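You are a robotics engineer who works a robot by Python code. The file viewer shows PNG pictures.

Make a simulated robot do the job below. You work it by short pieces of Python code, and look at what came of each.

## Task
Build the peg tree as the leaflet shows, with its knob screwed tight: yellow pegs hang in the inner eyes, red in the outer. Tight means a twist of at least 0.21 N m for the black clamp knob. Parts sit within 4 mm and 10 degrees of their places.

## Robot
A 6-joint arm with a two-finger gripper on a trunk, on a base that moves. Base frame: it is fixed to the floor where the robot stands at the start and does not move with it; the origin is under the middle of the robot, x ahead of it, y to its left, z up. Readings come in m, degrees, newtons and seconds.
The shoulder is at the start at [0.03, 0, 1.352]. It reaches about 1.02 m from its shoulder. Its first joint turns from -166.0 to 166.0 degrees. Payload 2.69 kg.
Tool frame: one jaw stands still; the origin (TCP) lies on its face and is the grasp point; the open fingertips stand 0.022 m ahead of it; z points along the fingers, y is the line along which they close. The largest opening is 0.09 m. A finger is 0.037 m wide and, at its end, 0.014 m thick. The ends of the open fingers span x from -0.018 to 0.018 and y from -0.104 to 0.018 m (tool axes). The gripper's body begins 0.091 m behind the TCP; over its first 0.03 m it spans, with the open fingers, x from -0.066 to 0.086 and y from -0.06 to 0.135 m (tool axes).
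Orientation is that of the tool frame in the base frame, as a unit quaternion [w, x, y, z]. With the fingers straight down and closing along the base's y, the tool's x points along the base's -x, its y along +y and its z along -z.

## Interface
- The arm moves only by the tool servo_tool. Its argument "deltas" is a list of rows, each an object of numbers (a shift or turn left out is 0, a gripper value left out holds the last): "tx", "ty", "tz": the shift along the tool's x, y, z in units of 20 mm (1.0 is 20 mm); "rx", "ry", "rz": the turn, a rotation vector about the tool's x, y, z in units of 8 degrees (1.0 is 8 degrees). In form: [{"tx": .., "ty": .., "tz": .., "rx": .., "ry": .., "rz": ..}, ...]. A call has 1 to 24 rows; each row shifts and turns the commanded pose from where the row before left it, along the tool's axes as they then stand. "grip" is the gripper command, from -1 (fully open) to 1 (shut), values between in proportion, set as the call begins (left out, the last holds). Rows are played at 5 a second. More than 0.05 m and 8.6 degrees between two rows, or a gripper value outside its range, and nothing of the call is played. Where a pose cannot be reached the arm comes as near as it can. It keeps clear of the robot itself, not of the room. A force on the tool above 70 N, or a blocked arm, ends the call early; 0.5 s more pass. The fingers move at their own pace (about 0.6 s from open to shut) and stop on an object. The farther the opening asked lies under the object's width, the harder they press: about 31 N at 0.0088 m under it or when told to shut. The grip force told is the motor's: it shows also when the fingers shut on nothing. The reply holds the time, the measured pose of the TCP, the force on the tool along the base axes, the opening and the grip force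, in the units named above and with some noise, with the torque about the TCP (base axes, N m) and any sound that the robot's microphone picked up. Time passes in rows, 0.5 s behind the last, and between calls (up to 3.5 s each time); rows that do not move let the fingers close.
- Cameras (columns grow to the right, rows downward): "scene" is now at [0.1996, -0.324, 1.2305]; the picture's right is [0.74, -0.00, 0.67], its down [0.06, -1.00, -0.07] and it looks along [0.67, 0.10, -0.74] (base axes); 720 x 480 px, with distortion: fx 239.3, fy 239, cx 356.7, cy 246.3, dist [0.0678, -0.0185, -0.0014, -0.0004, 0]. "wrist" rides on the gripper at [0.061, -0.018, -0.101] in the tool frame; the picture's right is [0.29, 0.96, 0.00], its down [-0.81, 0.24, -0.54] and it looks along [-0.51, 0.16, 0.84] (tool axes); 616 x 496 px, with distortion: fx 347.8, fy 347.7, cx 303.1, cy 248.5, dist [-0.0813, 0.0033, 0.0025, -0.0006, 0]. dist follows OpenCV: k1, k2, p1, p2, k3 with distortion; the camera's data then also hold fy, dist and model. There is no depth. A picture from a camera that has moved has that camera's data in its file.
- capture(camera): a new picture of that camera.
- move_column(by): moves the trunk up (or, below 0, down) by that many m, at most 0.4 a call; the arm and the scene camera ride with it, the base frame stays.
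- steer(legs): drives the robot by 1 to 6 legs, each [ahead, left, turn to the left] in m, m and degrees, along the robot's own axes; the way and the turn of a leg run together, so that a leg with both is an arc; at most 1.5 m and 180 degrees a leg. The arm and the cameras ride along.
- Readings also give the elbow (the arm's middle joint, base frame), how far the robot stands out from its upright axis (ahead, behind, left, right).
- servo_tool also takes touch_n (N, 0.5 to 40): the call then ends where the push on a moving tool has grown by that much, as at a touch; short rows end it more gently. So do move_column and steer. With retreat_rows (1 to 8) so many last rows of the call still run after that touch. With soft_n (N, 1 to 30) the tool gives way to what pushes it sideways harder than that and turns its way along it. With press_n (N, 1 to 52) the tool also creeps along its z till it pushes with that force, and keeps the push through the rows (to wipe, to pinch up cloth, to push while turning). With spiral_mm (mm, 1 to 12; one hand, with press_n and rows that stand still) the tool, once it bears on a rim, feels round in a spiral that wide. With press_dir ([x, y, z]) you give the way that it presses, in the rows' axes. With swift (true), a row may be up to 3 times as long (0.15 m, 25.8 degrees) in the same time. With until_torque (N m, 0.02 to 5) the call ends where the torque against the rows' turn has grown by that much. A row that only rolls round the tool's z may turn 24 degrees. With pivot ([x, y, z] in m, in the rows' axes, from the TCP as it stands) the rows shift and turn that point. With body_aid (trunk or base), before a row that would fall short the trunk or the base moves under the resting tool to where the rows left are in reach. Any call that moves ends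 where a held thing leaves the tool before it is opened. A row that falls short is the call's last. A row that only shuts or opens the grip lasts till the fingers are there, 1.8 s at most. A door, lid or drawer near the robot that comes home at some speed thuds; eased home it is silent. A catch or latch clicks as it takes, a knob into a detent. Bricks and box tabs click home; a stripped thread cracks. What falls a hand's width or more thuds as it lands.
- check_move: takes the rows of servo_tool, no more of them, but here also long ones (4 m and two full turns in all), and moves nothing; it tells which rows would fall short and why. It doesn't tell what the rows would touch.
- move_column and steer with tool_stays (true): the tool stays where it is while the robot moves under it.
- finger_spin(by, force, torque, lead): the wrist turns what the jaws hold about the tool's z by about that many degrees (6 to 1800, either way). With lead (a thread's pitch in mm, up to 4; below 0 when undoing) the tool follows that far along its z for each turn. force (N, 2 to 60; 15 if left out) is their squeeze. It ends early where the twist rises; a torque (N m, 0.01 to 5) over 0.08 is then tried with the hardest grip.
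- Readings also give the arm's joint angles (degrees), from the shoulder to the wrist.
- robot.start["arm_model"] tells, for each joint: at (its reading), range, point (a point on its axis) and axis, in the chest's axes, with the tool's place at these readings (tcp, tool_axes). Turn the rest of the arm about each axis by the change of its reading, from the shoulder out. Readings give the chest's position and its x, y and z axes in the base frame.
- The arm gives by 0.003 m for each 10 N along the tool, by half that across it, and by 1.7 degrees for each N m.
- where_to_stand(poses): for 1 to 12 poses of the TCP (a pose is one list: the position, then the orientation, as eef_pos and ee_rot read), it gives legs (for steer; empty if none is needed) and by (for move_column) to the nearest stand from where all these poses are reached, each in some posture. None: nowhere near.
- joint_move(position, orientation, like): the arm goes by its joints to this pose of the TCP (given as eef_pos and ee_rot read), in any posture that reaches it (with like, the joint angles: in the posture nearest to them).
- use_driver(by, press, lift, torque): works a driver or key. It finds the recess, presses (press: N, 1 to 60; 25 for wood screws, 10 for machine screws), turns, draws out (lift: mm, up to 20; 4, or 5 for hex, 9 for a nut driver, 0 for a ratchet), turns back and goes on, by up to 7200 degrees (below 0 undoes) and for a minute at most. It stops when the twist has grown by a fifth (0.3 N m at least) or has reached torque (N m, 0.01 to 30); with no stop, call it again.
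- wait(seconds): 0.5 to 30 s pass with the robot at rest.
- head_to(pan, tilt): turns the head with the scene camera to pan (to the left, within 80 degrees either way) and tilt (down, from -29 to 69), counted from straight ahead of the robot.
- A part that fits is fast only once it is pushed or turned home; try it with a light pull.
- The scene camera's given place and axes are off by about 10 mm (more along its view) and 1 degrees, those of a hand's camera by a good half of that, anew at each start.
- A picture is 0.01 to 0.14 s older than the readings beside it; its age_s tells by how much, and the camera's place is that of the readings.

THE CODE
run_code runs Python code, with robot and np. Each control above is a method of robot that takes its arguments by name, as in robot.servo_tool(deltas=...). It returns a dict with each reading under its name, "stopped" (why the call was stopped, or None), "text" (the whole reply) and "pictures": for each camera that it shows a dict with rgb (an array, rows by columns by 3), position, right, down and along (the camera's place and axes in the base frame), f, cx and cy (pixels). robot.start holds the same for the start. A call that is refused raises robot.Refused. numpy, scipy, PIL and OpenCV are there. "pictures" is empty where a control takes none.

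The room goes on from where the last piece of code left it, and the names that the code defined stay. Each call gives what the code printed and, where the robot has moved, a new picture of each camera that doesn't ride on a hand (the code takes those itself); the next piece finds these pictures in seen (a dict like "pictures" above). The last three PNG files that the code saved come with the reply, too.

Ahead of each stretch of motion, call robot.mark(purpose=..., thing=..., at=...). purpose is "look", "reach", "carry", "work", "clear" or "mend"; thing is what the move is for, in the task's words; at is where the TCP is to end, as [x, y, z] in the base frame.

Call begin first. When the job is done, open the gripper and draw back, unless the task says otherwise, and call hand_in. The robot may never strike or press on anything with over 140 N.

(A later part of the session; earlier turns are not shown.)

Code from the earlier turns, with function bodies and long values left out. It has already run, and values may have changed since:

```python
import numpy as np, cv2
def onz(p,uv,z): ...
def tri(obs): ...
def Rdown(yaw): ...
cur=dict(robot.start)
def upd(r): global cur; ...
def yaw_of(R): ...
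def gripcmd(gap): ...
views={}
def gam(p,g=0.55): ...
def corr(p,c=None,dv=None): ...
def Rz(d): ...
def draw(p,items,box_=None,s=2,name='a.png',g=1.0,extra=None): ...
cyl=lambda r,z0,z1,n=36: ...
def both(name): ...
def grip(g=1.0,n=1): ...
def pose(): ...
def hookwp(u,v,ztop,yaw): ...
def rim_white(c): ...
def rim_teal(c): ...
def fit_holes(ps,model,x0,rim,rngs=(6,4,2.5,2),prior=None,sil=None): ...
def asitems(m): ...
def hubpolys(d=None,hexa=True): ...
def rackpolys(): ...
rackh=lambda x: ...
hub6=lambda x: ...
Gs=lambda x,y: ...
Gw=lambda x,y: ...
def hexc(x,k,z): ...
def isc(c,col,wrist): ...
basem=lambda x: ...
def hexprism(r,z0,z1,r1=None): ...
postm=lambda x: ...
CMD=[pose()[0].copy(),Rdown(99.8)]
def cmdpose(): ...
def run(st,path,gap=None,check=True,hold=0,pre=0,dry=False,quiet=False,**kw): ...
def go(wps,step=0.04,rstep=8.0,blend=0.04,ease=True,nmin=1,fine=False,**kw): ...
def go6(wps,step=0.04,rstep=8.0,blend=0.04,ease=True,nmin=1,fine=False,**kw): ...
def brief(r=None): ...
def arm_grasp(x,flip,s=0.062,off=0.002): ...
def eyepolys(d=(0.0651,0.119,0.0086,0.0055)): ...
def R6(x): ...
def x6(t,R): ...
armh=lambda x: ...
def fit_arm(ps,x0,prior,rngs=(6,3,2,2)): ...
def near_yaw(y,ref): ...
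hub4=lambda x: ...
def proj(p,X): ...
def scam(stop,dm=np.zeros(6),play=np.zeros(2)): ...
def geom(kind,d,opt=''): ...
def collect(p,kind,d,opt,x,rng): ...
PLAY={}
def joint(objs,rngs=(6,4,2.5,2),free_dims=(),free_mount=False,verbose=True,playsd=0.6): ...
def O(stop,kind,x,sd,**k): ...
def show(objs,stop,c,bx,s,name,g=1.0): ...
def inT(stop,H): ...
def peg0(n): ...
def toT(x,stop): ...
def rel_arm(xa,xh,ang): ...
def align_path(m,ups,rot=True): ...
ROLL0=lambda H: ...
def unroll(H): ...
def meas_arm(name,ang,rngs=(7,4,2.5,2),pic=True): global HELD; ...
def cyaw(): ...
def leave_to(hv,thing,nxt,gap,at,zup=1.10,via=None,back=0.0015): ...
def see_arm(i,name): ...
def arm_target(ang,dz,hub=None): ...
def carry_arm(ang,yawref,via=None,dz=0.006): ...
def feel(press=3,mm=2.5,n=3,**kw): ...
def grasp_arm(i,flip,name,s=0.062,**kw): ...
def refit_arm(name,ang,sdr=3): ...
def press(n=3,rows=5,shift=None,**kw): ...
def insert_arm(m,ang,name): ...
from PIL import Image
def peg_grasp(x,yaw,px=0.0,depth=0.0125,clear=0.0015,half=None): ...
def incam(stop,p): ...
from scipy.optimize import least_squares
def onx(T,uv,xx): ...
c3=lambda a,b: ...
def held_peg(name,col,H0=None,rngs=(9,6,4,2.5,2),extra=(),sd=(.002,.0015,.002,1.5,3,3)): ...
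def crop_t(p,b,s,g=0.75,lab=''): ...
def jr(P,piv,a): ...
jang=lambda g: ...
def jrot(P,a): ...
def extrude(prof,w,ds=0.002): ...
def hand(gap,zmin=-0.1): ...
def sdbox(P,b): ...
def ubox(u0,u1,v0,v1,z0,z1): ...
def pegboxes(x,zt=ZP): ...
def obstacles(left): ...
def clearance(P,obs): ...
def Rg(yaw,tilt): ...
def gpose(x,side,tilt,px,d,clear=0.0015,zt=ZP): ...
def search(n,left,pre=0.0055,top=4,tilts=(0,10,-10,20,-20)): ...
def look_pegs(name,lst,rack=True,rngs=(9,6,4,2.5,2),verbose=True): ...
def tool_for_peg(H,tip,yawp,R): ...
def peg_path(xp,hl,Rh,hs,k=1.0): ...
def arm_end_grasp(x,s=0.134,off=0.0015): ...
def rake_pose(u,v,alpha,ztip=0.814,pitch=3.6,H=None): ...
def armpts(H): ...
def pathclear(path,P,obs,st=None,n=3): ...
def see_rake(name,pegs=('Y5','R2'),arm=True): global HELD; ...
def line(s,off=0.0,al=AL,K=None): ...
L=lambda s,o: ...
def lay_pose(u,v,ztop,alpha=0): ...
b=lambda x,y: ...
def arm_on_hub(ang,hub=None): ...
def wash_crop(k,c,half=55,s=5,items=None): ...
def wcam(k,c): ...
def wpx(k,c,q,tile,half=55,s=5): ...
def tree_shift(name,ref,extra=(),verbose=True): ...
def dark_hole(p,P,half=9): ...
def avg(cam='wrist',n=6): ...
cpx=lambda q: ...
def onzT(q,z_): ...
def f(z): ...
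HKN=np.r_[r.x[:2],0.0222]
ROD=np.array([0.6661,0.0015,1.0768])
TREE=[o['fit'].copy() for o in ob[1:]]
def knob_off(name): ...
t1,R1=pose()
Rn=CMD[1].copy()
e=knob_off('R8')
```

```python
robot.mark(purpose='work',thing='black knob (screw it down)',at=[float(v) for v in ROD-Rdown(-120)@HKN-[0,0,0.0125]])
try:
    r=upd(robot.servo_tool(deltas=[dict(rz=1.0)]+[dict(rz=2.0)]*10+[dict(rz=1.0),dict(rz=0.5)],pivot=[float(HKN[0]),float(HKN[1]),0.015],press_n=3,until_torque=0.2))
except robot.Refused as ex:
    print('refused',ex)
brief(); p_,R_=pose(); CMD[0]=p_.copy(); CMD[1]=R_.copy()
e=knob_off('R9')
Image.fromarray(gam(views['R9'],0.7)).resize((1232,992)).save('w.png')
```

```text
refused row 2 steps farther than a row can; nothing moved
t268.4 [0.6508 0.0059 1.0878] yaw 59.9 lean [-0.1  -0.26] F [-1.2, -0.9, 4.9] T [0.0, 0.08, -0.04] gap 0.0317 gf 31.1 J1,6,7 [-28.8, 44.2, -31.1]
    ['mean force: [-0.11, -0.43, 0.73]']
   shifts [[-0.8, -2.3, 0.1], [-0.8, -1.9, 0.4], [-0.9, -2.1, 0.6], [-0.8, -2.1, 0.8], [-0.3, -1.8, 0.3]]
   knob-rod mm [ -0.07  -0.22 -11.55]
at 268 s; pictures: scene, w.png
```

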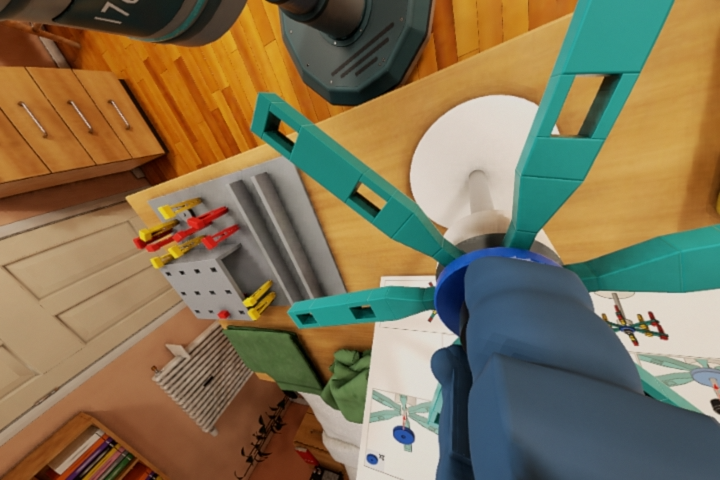

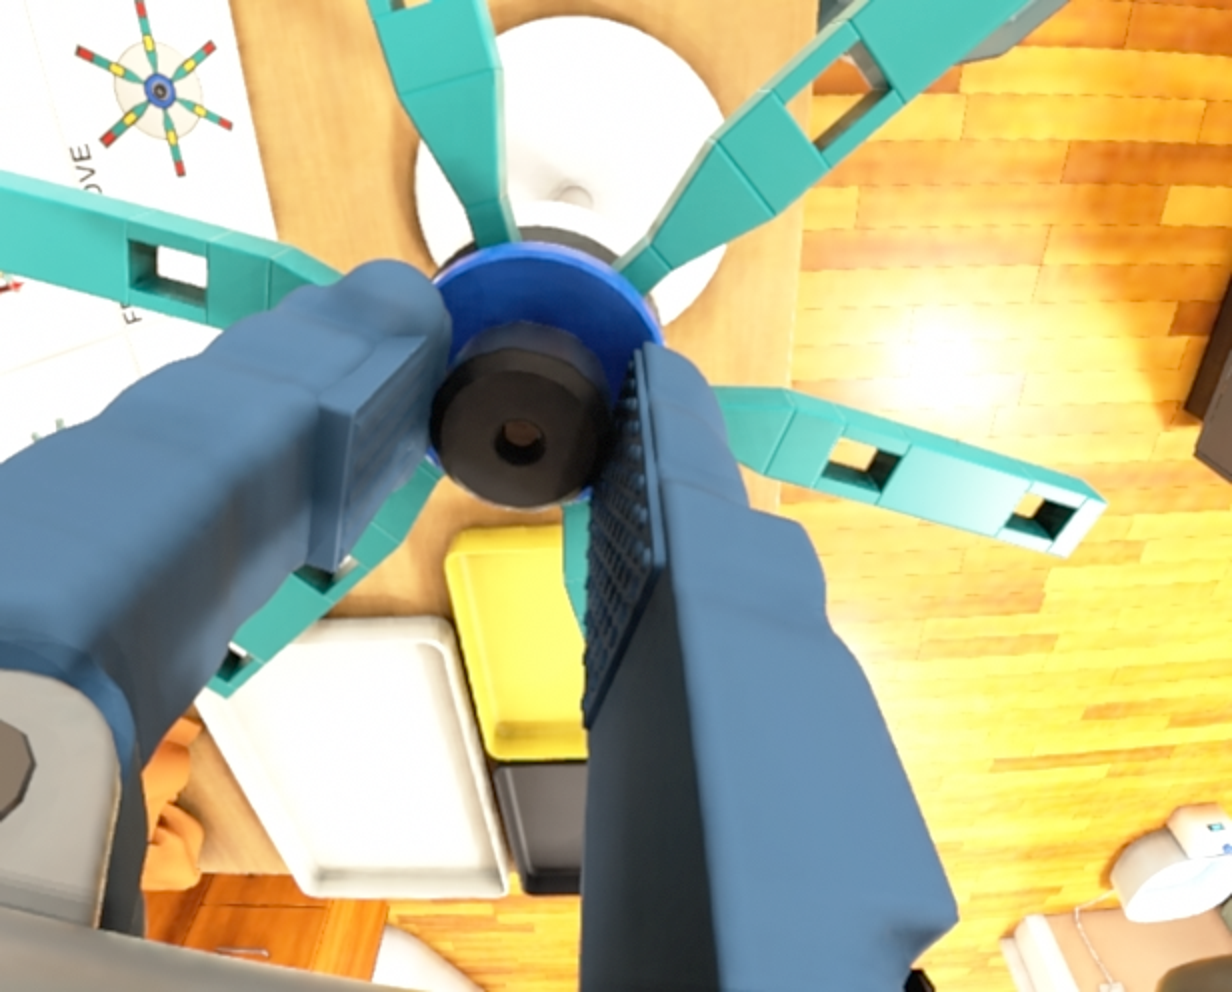

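```python
r=upd(robot.servo_tool(deltas=[dict(rz=0.6)]+[dict(rz=1.05)]*21+[dict(rz=0.5)],pivot=[float(HKN[0]),float(HKN[1]),0.015],press_n=3,until_torque=0.2))
brief(); p_,R_=pose(); CMD[0]=p_.copy(); CMD[1]=R_.copy()
e=knob_off('R9')
Image.fromarray(gam(views['R9'],0.7)).resize((1232,992)).save('w.png')
```

```text
t273.4 [ 0.6811 -0.0055  1.0873] yaw -125.2 lean [0.22 0.23] F [2.3, -0.6, 4.8] T [0.03, 0.01, 0.03] gap 0.0317 gf 30.8 J1,6,7 [-25.8, 45.2, 150.8]
   shifts [[1.1, -0.1, 0.2], [0.4, 0.8, -1.6], [1.4, 0.5, 0.5], [1.3, 0.5, 1.2]]
   knob-rod mm [  0.03   0.4  -12.08]
at 273 s; pictures: scene, w.png
```

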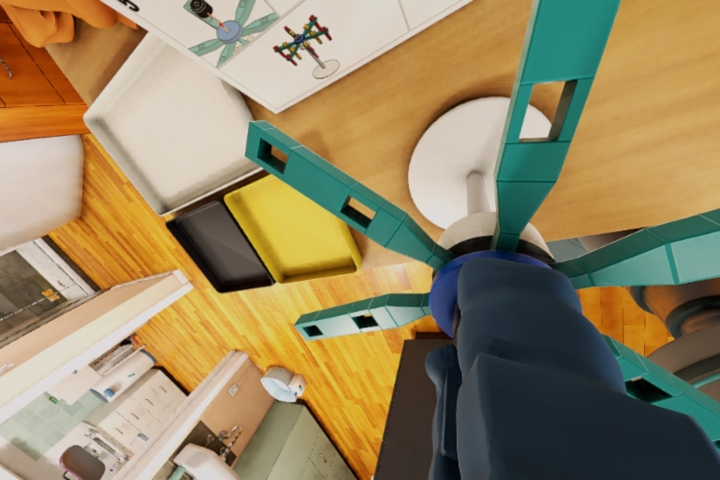

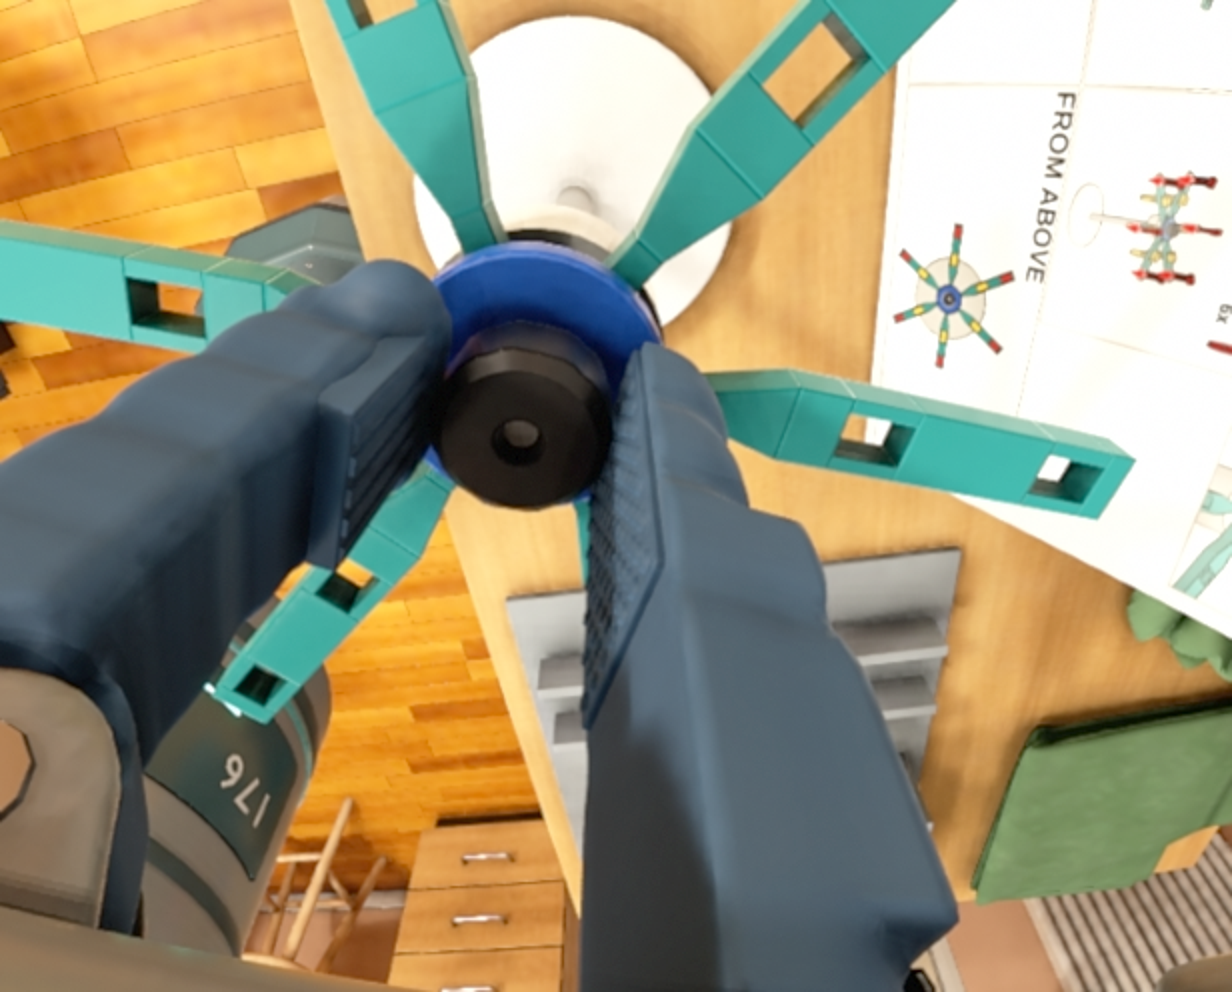

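```python
v=views['R9']; KB=v['tcp']+v['R']@HKN; KB=np.r_[KB[:2]-e[:2]*0.5,KB[2]]   # middle of the knob's underside
t1,R1=pose(); y1=yaw_of(R1); print(KB,y1)
def about(yaw,x,y,up): R=Rdown(yaw); return KB+[0,0,up]-R@np.array([x,y,0.0222]),R
ys=np.linspace(y1,-10,15)
path=[about(y1,-0.0016,-0.0185,0.0009)]+[about(y_,-0.0016*(1-k/14),-0.0190,0.001) for k,y_ in enumerate(ys) if k>0]+[about(-10,0,-0.0168,0.001)]
run((t1-[0,0,0.0012],R1),path,gap=0.040,pre=1)
d=tree_shift('S2',TREE); v=views['S2']; pw=corr(v); print(v['R'].T@(ROD+d+[0,0,-0.0121]-v['tcp']))
K3=ROD+d+[0,0,-0.0121]
draw(pw,[([cyl(0.0167,0,0.0148,40),cyl(0.004,0.0184,0.01841,20),cyl(0.0139,0.0184,0.01841,30)],np.eye(3),K3)],(180,110,380,310),4,'w.png',0.5);
```

```text
[0.6673 0.0022 1.0651] -125.2008034738045
t277.9 [0.669  0.0176 1.0888] yaw -9.8 lean [-0.12 -0.27] F [0.3, 0.2, -0.6] T [-0.02, -0.01, 0.0] gap 0.0398 gf 0.1 J1,6,7 [-28.8, 46.1, 38.7]
   vs target [-1.3 -1.2  0.6] cam-cmd [-1.3 -1.2 -0.6] [-0.27  0.12  0.24] eef-cmd [-0.4 -1.  -1.7] rows 17
   shifts [[0.2, 0.1, 1.0], [-0.1, 0.1, 0.8], [0.4, -0.4, 0.6], [0.1, -0.3, 2.0]]
[-0.0001 -0.0164  0.0233]
at 278 s; pictures: scene, w.png
```

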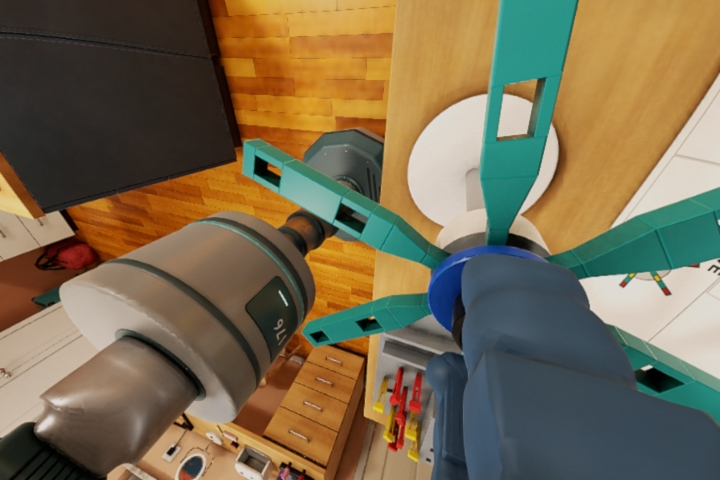

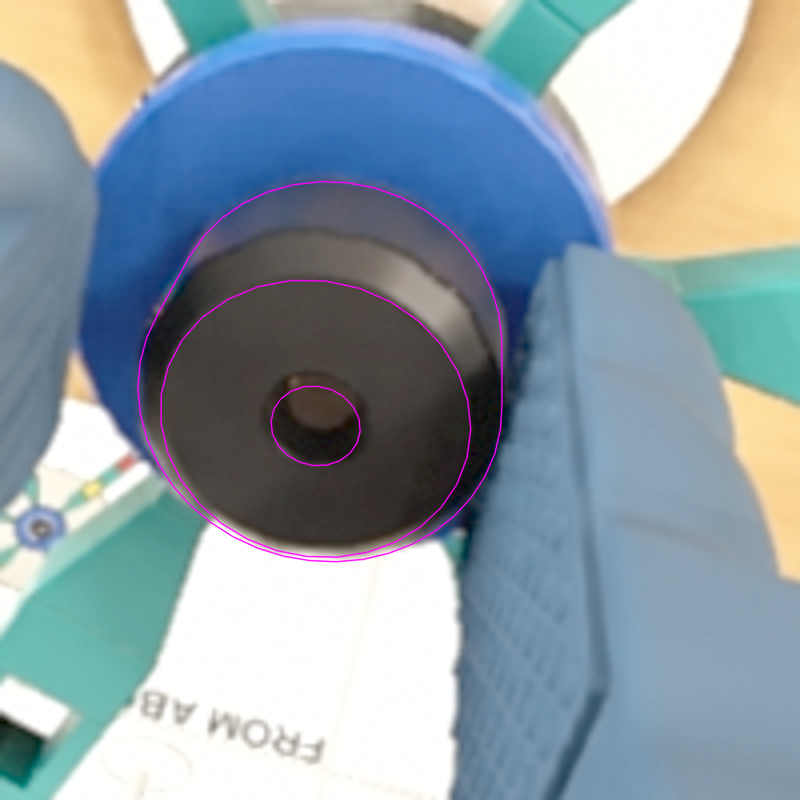

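```python
grip(gripcmd(0.0285))
r=upd(robot.finger_spin(by=720,force=15,torque=0.3,lead=1.25)); brief(); print(r['text'].split('\n')[-1])
p_,R_=pose(); CMD[0]=p_.copy(); CMD[1]=R_.copy()
d=tree_shift('S3',TREE); v=views['S3']; pw=corr(v); K3=ROD+d+[0,0,-0.0146]; print(v['R'].T@(K3-v['tcp']))
a=draw(pw,[([cyl(0.0167,0,0.0148,40),cyl(0.004,0.0184,0.01841,20),cyl(0.0139,0.0184,0.01841,30)],np.eye(3),K3)],(170,110,370,310),4,None,0.5)
Image.fromarray(np.hstack([a,draw(pw,[],(170,110,370,310),4,None,0.5)])).save('w.png')
```

```text
t278.5 [0.6692 0.0166 1.0887] yaw -9.8 lean [-0.18 -0.29] F [0.3, 1.2, 1.2] T [0.06, 0.01, -0.01] gap 0.032 gf 13.0 J1,6,7 [-28.7, 46.1, 38.6]
    ['mean force: [-0.01, 0.73, 0.62]']
t310.4 [0.659  0.0111 1.1043] yaw 16.5 lean [-0.13  0.49] F [1.8, -0.3, 1.7] T [0.05, -0.01, 0.01] gap 0.0895 gf 0.0 J1,6,7 [-28.3, 46.5, 11.3]
    ['stopped: the force on the tool changed by as much as was asked; the commanded pose is now the measured one', 'fingers rolled: 155.0', 'strokes: 3']
strokes: 3
   shifts []
numpy/_core/fromnumeric.py:3860: RuntimeWarning: Mean of empty slice.
  return _methods._mean(a, axis=axis, dtype=dtype,
numpy/_core/_methods.py:144: RuntimeWarning: invalid value encountered in scalar divide
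  ret = ret.dtype.type(ret / rcount)
[nan nan nan]
Traceback (most recent call last):
  File "code148", line 6, in <module>
    a=draw(pw,[([cyl(0.0167,0,0.0148,40),cyl(0.004,0.0184,0.01841,20),cyl(0.0139,0.0184,0.01841,30)],np.eye(3),K3)],(170,110,370,310),4,None,0.5)
  File "code25", line 90, in draw
    hh=ConvexHull(uv,qhull_options='QJ'); q=((uv[hh.vertices]+.5-box_[:2])*s*8).astype(np.int32); cv2.polylines(a,[q],True,(255,0,255),1,cv2.LINE_AA,3)
ValueError: Points cannot contain NaN
at 310 s; pictures: scene
```

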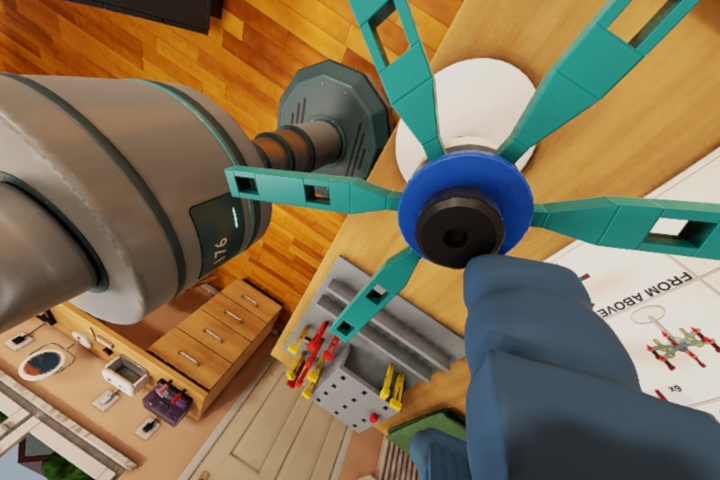

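```python
print(cur['text'])
both('S4')
Image.fromarray(gam(views['S4'],0.8)).resize((1232,992)).save('w.png'); Image.fromarray(gam(views['sS4'],0.8)).resize((1440,960)).save('s.png')
```

```text
time_s: 310.4
eef_pos: [0.6597, 0.0099, 1.1039]
ee_rot: [0.001, -0.143, 0.99, 0.005]
contact_force: [1.8, -0.3, 1.7]
wrist_torque: [0.05, -0.01, 0.01]
finger_gap: 0.0895
grip_force: 0.0
joint angles: [-28.3, 24.6, 0.0, 108.5, 0.6, 46.5, 11.3]
elbow: [0.3896, -0.1359, 1.5689]
trunk travel left (down, up): [-0.287, 0.253]
robot x, y, heading: [0.1837, -0.2336, -0.1]
stands out: [0.54, 0.27, 0.357, 0.27]
chest position: [0.1843, -0.2316, 1.2184]
chest axes: [[1.0, -0.0026, -0.0026], [0.0026, 1.0, -0.0012], [0.0026, 0.0012, 1.0]]
head pan, tilt: [20.0, 31.9]
stopped: the force on the tool changed by as much as was asked; the commanded pose is now the measured one
fingers rolled: 155.0
strokes: 3
at 310 s; pictures: w.png, s.png
```

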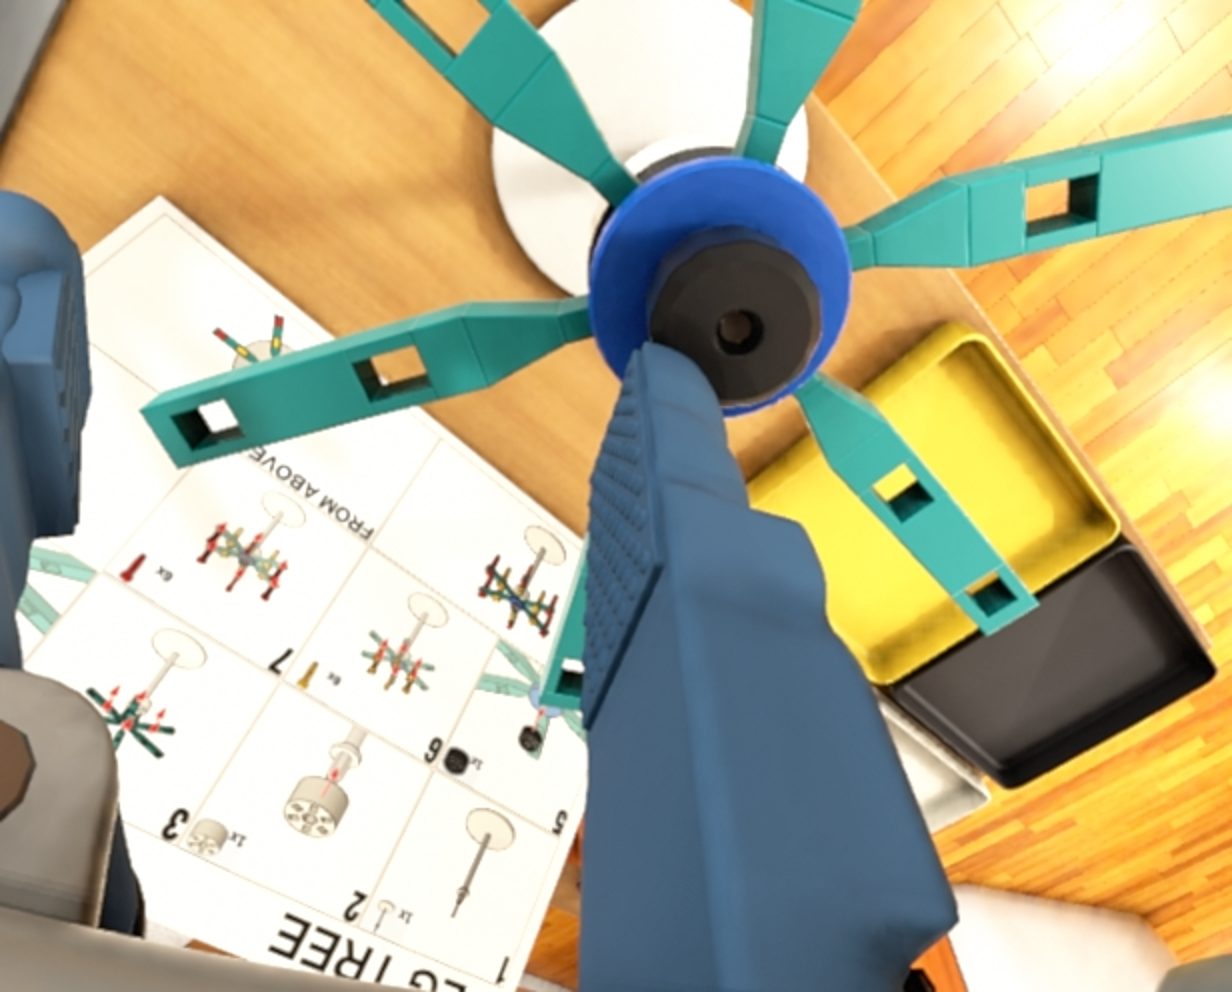

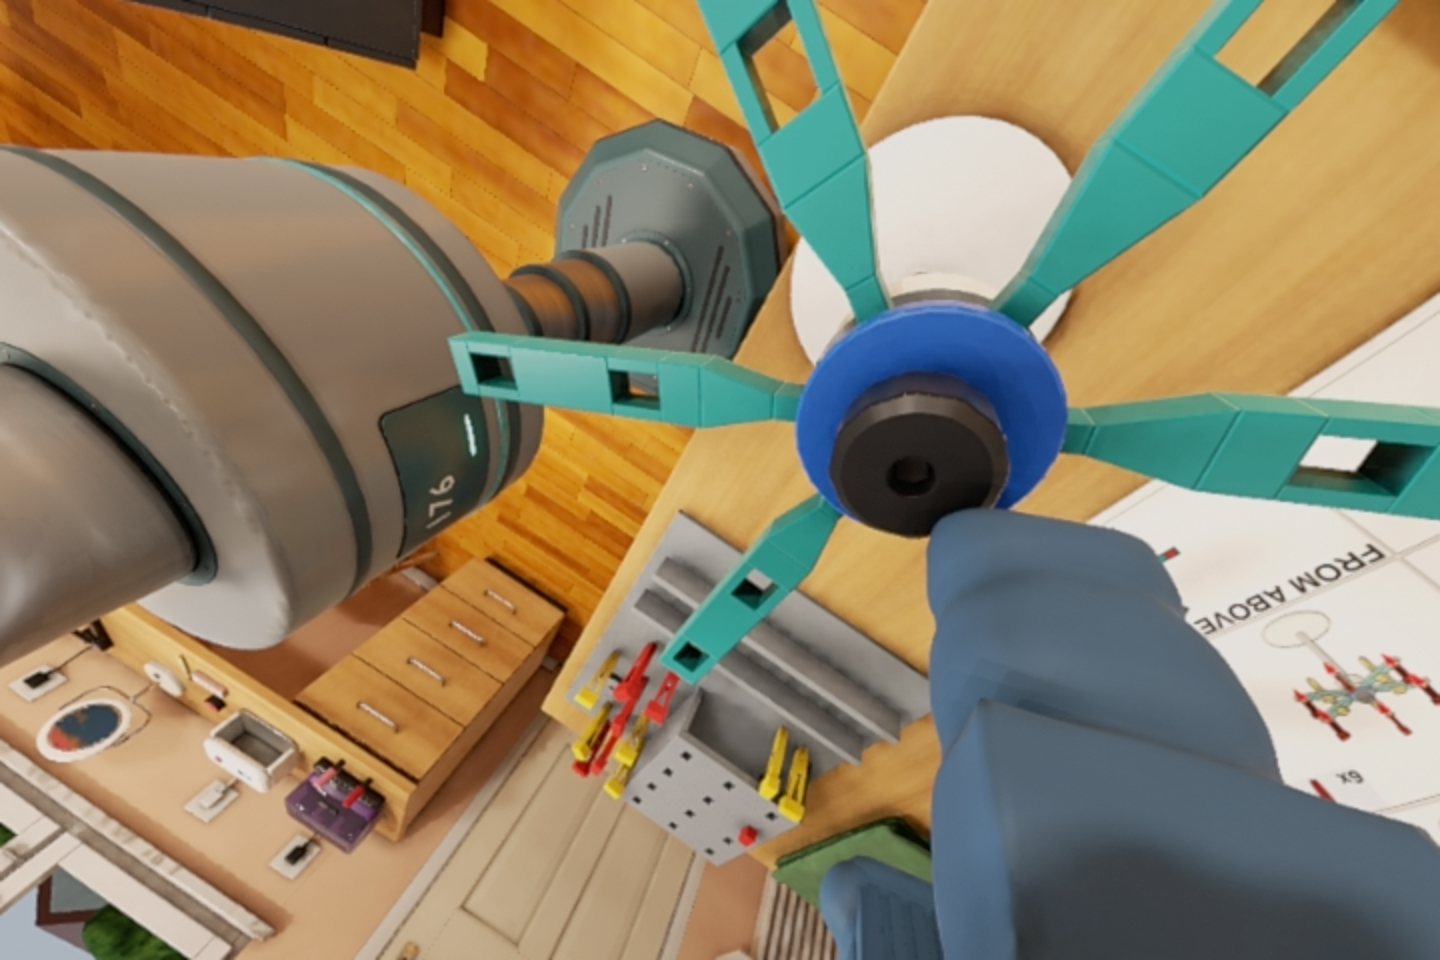

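```python
pw=corr(views['S4']); ps=scam('S4',play=np.array([0.0,0.0]))
KT,e_=tri([(pw,np.array([739,332])/2-.25),(ps,np.array([910.5,475])/2-.25)]); print('knob top',KT,e_)
ey=onz(pw,np.array([205,425])/2-.25,1.049); a0=np.degrees(np.arctan2(*(ey-KT)[1::-1])); print(ey,a0)
def tree_model(c,yaw,droop=1.4): return [np.r_[np.r_[c[:2],1.0513]+Rz(yaw+60*k)@[0.0152,0,0],yaw+60*k,droop,0] for k in range(6)]
TM=tree_model(KT,a0); PLAY['S4']=np.zeros(2)
ob=[O('S4','wash',np.r_[KT[:2],1.060,0,0,0],[.003,.003,.002,0.1,1,1],name='wash')]+[O('S4','arm',x,[.003,.003,.002,2,1.5,1],name=str(round(x[3]))) for x in TM]
joint(ob,rngs=(10,7,4,2.5,2))
def foot_fit(p,pts):
    Q=np.array([onz(p,np.array(q)/2-.25,0.8035+0.010)[:2] for q in pts]); r=least_squares(lambda z:np.linalg.norm(Q-z[:2],axis=1)-z[2],[*Q.mean(0),0.08]); return r.x
print('foot now',foot_fit(pw,[(492,150),(505,80),(560,8),(520,240),(570,290),(807,135),(795,80)]))
print('foot before',foot_fit(corr(views['R9']),[(414,180),(440,85),(500,32),(570,16),(650,35),(705,90),(730,230),(700,290)]))
show(ob,'S4','w',None,2,'w.png');
```

```text
knob top [0.63   0.0232 1.0818] [[0.5, -0.8], [0.8, 0.4]]
[ 0.7318 -0.0666  1.049 ] -41.415144288814766
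S4 wash wash [ 0.6302  0.0227  1.0619 -0.0004 -0.8666  0.5558] [('w', 127, 0.75), ('s', 110, 1.06)]
S4 arm -41 [  0.6427   0.013    1.0514 -41.6106   1.1899   0.4302] [('w', 303, 0.18)]
S4 arm 19 [ 0.6453  0.0276  1.0532 18.5448  1.8264  0.1526] [('w', 72, 0.53), ('s', 204, 0.2)]
S4 arm 79 [ 0.6336  0.0383  1.0512 78.53    0.7872 -0.8196] [('w', 260, 0.32), ('s', 30, 0.21)]
S4 arm 139 [  0.6192   0.0332   1.0531 138.4284   1.2768   0.6836] [('w', 209, 0.31), ('s', 195, 0.28)]
S4 arm 199 [  0.6159   0.0178   1.0528 198.4414   1.1591  -0.288 ] [('w', 64, 0.21), ('s', 254, 0.2)]
S4 arm 259 [  0.6281   0.0078   1.0523 258.1791   0.8481   0.8543] [('w', 134, 0.19), ('s', 215, 0.28)]
play {'S4': [-0.1, -0.16]}
foot now [0.6288 0.0221 0.0826]
foot before [0.6676 0.0028 0.0829]
at 310 s; pictures: w.png
```

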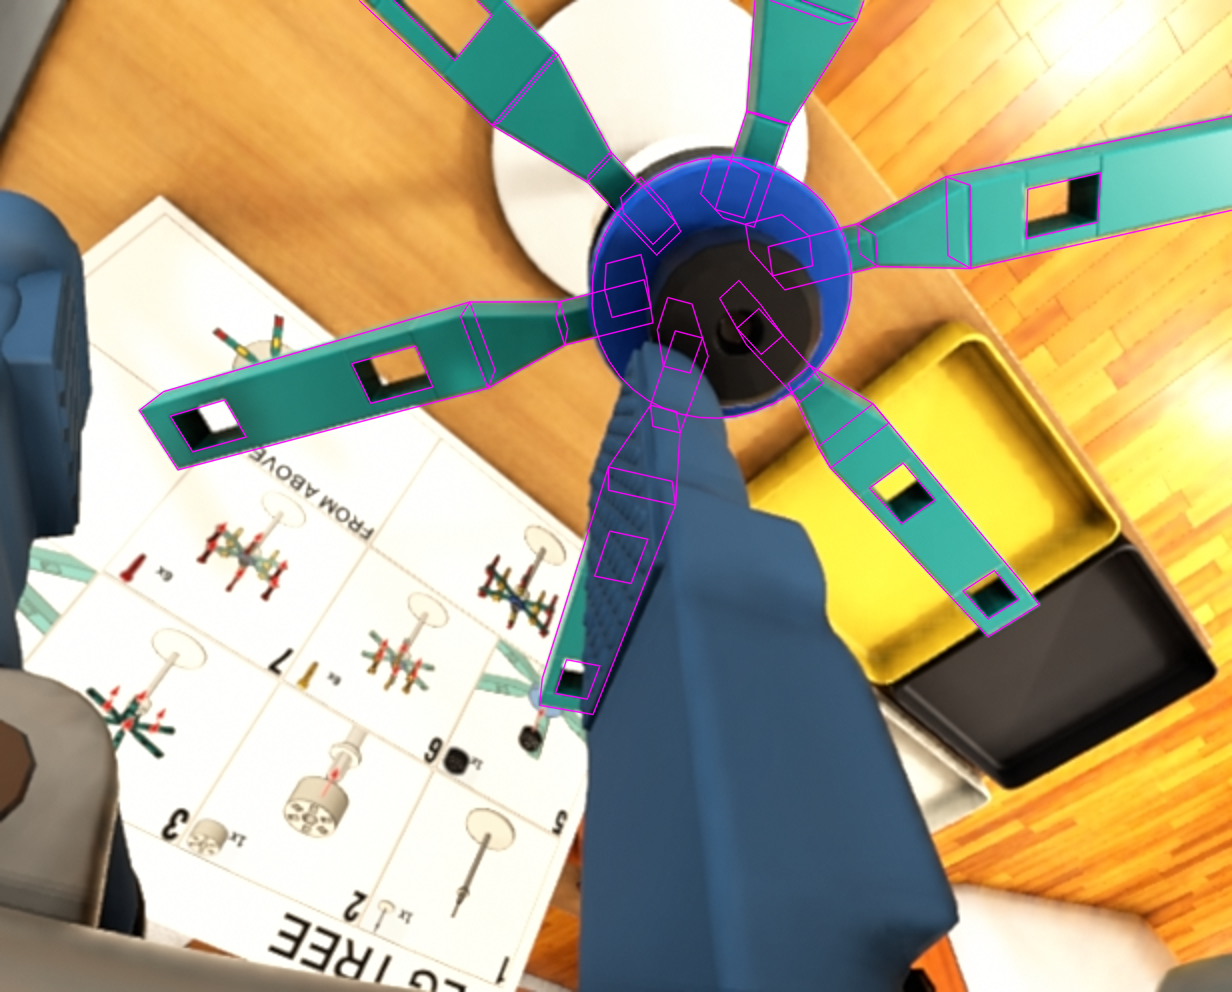

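```python
TREE=[o['fit'].copy() for o in ob[1:]]; cen=np.mean([x[:3] for x in TREE],0); print(cen)
AX=cen.copy()      # tree axis at the height of the arms' tops
zb=AX[2]+0.008+0.0042   # knob's underside
def about(yaw,x,y,zk,ax=None): ax=AX if ax is None else ax; R=Rdown(yaw); return np.r_[ax[:2],zk]-R@np.array([x,y,0.0222]),R
t1,R1=pose(); CMD[0]=t1.copy(); CMD[1]=R1.copy()
tg=about(188,0,-0.0195,zb+0.0012)[0]
robot.mark(purpose='mend',thing='black knob (take it again after the spin dragged the stand)',at=[float(v) for v in tg])
ys=np.linspace(24,188,22)
path=[(t1+[0,0,0.008],R1)]+[(about(y_,0,-0.0195,1.0905)[0]*min(1,(k+1)/6)+(t1+[0,0,0.009])*max(0,1-(k+1)/6),Rdown(y_)) for k,y_ in enumerate(ys)]
run((t1,R1),path,gap=0.041,hold=0)
def see_knob(name,pic=True):
    global TREE,AX
    both(name)
    ob=[O(name,'arm',x,[.003,.003,.002,2,1.0,0.5]) for x in TREE]
    joint(ob,rngs=(8,5,3,2),verbose=False); PLAY['last']=PLAY[name]
    good=[(o,x) for o,x in zip(ob,TREE) if sum(q[1] for q in o['q'])>170 and max(q[2] for q in o['q'])<0.7]
    dy=np.median([o['fit'][3]-x[3] for o,x in good]); 
    c=np.array([o['fit'][:3]-Rz(dy)@(x[:3]-AX) for o,x in good]); new=np.median(c,0)
    TREE=[np.r_[new+Rz(dy)@(x[:3]-AX),x[3]+dy,x[4:]] for x in TREE]; AX=new; v=views[name]
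    print('   axis',AX,'spread',(c.std(0)*1000).round(1),len(good),'yaw %.1f'%TREE[0][3],'axis in tool',(v['R'].T@(AX-v['tcp'])))
    return ob
ob=see_knob('T1')
pw=corr(views['T1']); ps=scam('T1',play=PLAY['T1'])
def knob_items(zk): return [([cyl(0.0167,0,0.0148,40),cyl(0.0045,0.0184,0.01841,20),cyl(0.0139,0.0184,0.01841,30)],np.eye(3),np.r_[AX[:2],zk]),([cyl(0.0282,0,0.008,50)],np.eye(3),AX)]
Image.fromarray(np.hstack([draw(pw,knob_items(AX[2]+0.0122),(180,80,380,280),4,None,0.5),draw(ps,knob_items(AX[2]+0.0122),(420,180,553,313),6.016,None,0.5)[:800]])).save('w.png')
```

```text
[0.6308 0.0229 1.0523]
t315.4 [0.6329 0.004  1.1131] yaw -172.1 lean [0.08 0.24] F [0.0, 0.3, 0.5] T [0.02, -0.02, 0.01] gap 0.041 gf 0.2 J1,6,7 [-29.3, 45.7, -158.8]
   vs target [-0.6  0.4  0.4] cam-cmd [-0.6  0.4  0.4] [ 0.24 -0.08 -0.08] eef-cmd [-1.5 -0.5 -1.2] rows 23
   axis [0.6321 0.0217 1.0535] spread [0.5 0.2 0.7] 5 yaw -41.7 axis in tool [ 0.0016 -0.0174  0.0597]
at 315 s; pictures: scene, w.png
```

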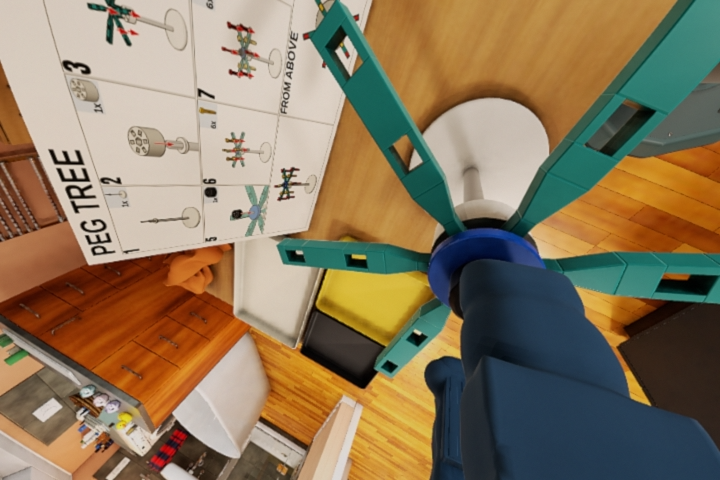

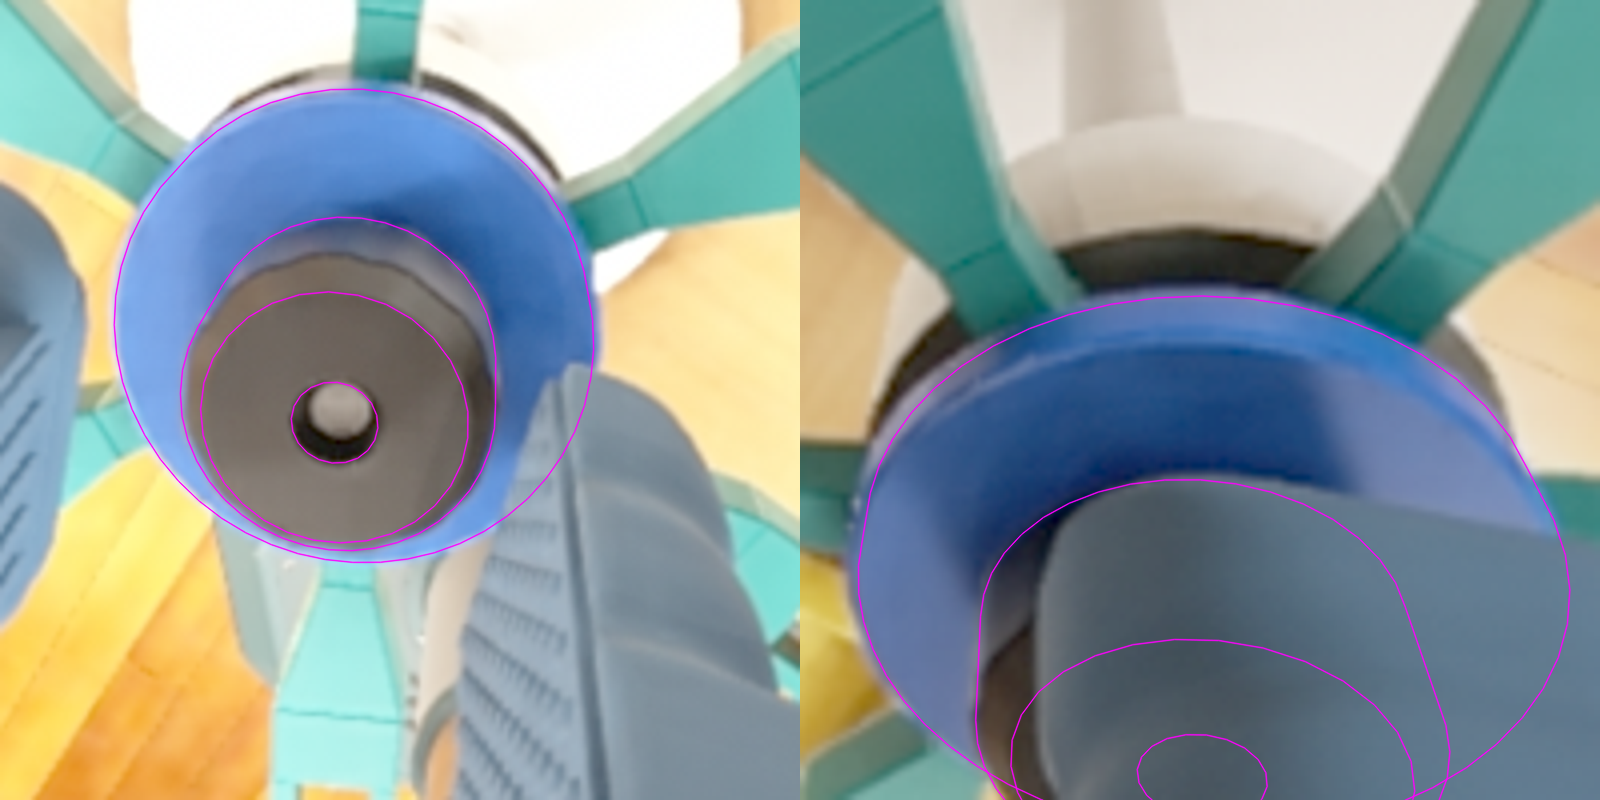

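```python
ZK=0.0122; TURN=0
t1,R1=pose(); y1=yaw_of(R1)%360
run((t1,CMD[1].copy()),[about(y1,0,-0.019,AX[2]+ZK+h) for h in (0.019,0.011,0.004)]+[about(y1,0,-0.0172,AX[2]+ZK+0.001)],hold=1)
ob=see_knob('T2')
def axis_tool(name,zk):
    v=views[name]; return v['R'].T@(np.r_[AX[:2],AX[2]+zk]-v['tcp'])
k=axis_tool('T2',ZK); print(k)
if abs(k[1]+0.0168)>0.0009 or abs(k[2]-0.0232)>0.0009:
    t1,R1=pose(); run((t1,CMD[1].copy()),[(t1+R1@np.array([k[0]*0.5,k[1]+0.0166,k[2]-0.0232]),CMD[1].copy())])
grip(1.0)
ob=see_knob('T3'); k=axis_tool('T3',ZK); print(k)
```

```text
t316.6 [0.6347 0.0064 1.0871] yaw -172.3 lean [0.1  0.23] F [-0.3, -0.1, 0.3] T [0.01, 0.01, -0.02] gap 0.041 gf 0.1 J1,6,7 [-29.2, 42.4, -158.7]
   vs target [ 0.2  1.7 -1.8] cam-cmd [-0.2  2.  -1.5] [ 0.23 -0.1  -0.22] eef-cmd [-0.4 -1.2 -2.7] rows 5
   axis [0.6323 0.024  1.0526] spread [0.6 0.3 0.7] 5 yaw -41.6 axis in tool [-0.0001 -0.0177  0.0345]
[-0.0001 -0.0177  0.0223]
t317.2 [0.6328 0.0057 1.0892] yaw -172.2 lean [0.16 0.26] F [-0.6, -0.1, 0.5] T [-0.03, 0.0, 0.01] gap 0.041 gf 0.2 J1,6,7 [-29.4, 42.5, -158.6]
   vs target [-1.8 -1.8  1.3] cam-cmd [-1.9 -0.3  0.2] [ 0.22 -0.14 -0.06] eef-cmd [-1.6 -1.1 -1. ] rows 1
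t317.7 [0.6324 0.0063 1.0883] yaw -172.3 lean [ 0.22 -0.01] F [-0.7, 2.4, 0.5] T [-0.1, -0.04, 0.0] gap 0.0319 gf 30.6 J1,6,7 [-29.5, 42.6, -158.3]
    ['mean force: [0.02, 0.76, -0.3]']
   axis [0.6307 0.0222 1.0525] spread [0.6 0.3 0.8] 5 yaw -41.6 axis in tool [ 0.0002 -0.016   0.0358]
[ 0.0003 -0.016   0.0236]
at 318 s; pictures: scene
```

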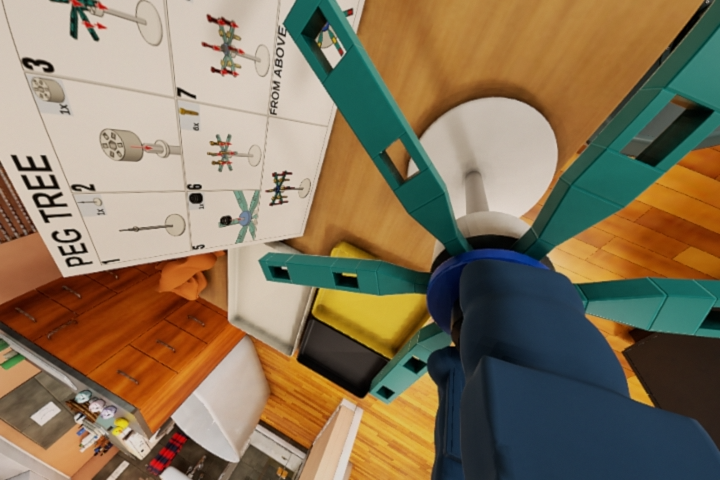

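```python
def stroke(deg,piv,step=1.05,press=3,until=0.12):
    global TURN
    n=int(np.ceil(deg/8/step))+1; w=np.ones(n); w[0]=w[-1]=0.5; w*=deg/8/w.sum(); j0=cur['joint angles'][6]+cur['joint angles'][0]
    m=int(np.ceil(n/24)); k=int(np.ceil(n/m))
    for i in range(0,n,k):
        r=upd(robot.servo_tool(deltas=[dict(rz=float(a)) for a in w[i:i+k]],pivot=[float(piv[0]),float(piv[1]),0.015],press_n=press,until_torque=until)); brief()
        if r['stopped']: break
    p_,R_=pose(); CMD[0]=p_.copy(); CMD[1]=R_.copy(); dj=cur['joint angles'][6]+cur['joint angles'][0]-j0; TURN+=dj; print('   turned',round(dj,1),'in all',round(TURN,1)); return r
robot.mark(purpose='work',thing='black knob (screw it down)',at=[float(v) for v in about(-132,0,-0.016,AX[2]+ZK)[0]])
r=stroke(320,k)
ob=see_knob('T4'); print(axis_tool('T4',ZK))
Image.fromarray(draw(corr(views['T4']),knob_items(AX[2]+ZK-0.0011),(160,110,360,310),4,None,0.5)).save('w.png')
```

```text
t323.2 [0.6242 0.0366 1.0877] yaw 27.8 lean [-0.22 -0.05] F [-4.3, 0.3, 0.9] T [-0.05, 0.14, -0.05] gap 0.0319 gf 31.2 J1,6,7 [-33.1, 43.5, 5.1]
t327.5 [0.644  0.0112 1.0872] yaw -132.1 lean [0.21 0.28] F [0.4, 2.0, 0.5] T [0.03, 0.03, -0.03] gap 0.0319 gf 30.8 J1,6,7 [-29.4, 43.2, 161.2]
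   turned 319.6 in all 319.6
   axis [0.6327 0.0217 1.0509] spread [0.6 1.1 1.3] 4 yaw -41.8 axis in tool [ 0.     -0.0155  0.0363]
[ 0.0001 -0.0155  0.0241]
at 328 s; pictures: scene, w.png
```

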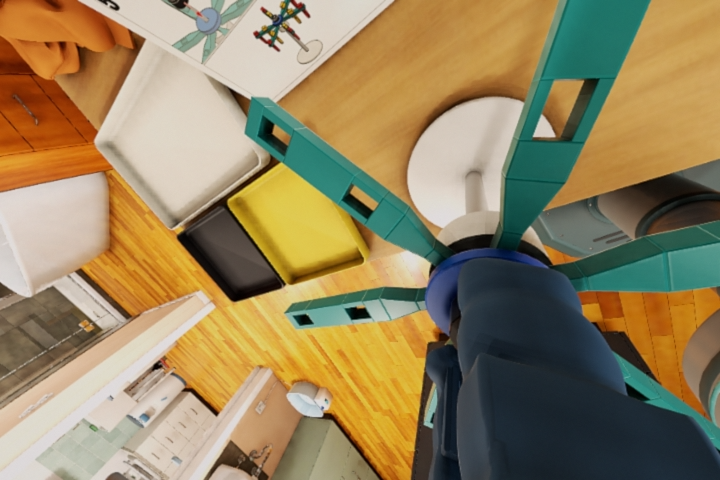

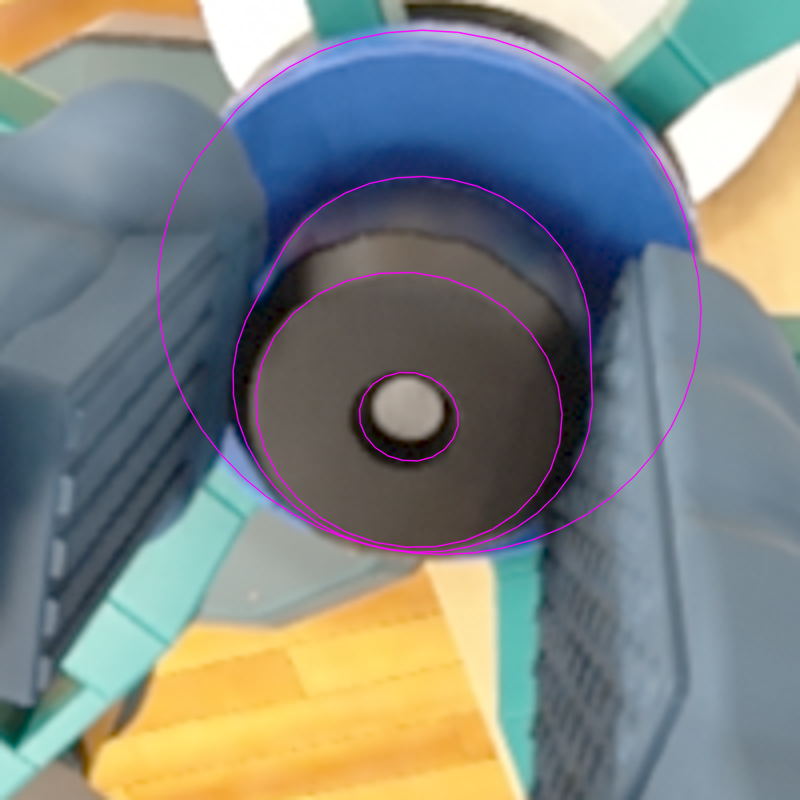

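```python
def gauge(name):
    p=corr(views[name]); a=avg().mean(2); T=incam(name,p); v=views[name]
    uv=proj(p,np.r_[AX[:2],AX[2]+ZK+0.0184])[0]; x0,y0=int(uv[0])-20,int(uv[1])-20; c=cv2.resize(a[y0:y0+41,x0:x0+41],None,fx=8,fy=8,interpolation=cv2.INTER_CUBIC)
    c=(np.clip(c/255,0,1)**0.45*255).astype(np.uint8); return np.dstack([c]*3),(x0,y0)
ZK=0.0098
g0,o0=gauge('T4')
t1,R1=pose(); y1=yaw_of(R1); kk=axis_tool('T4',ZK); print(kk)
ys=np.linspace(y1,170,38); zk=AX[2]+ZK+0.0015
path=[about(y1,0,-0.0185,zk)]+[about(y_,0,-0.0195,zk) for y_ in ys[1:]]+[about(170,0,-0.0170,zk)]
robot.mark(purpose='work',thing='black knob (wind back for the next stroke)',at=[float(v) for v in path[-1][0]])
run((t1,R1),path,gap=0.041,pre=1,hold=1)
ob=see_knob('T5'); k=axis_tool('T5',ZK); print(k)
g1,o1=gauge('T5'); print(o0,o1)
Image.fromarray(np.hstack([draw(corr(views['T5']),knob_items(AX[2]+ZK),(160,110,360,310),3.28,None,0.5)[:656],np.vstack([g0,g1])])).save('w.png')
```

```text
[ 0.0001 -0.0155  0.0265]
t337.1 [0.6296 0.0031 1.0824] yaw 169.6 lean [ 0.18 -0.6 ] F [-0.1, 0.1, 0.6] T [-0.01, 0.02, -0.02] gap 0.0407 gf 0.1 J1,6,7 [-29.7, 42.0, -139.4]
   vs target [-0.2 -1.9 -2.1] cam-cmd [-0.2 -1.9 -2.1] [-0.6  -0.18 -0.43] eef-cmd [-0.9 -1.7 -2.2] rows 41
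   axis [0.6318 0.0209 1.0515] spread [0.3 0.2 0.4] 3 yaw -41.7 axis in tool [-0.0012 -0.0182  0.0307]
[-0.0012 -0.0181  0.0209]
(241, 192) (232, 200)
at 337 s; pictures: scene, w.png
```

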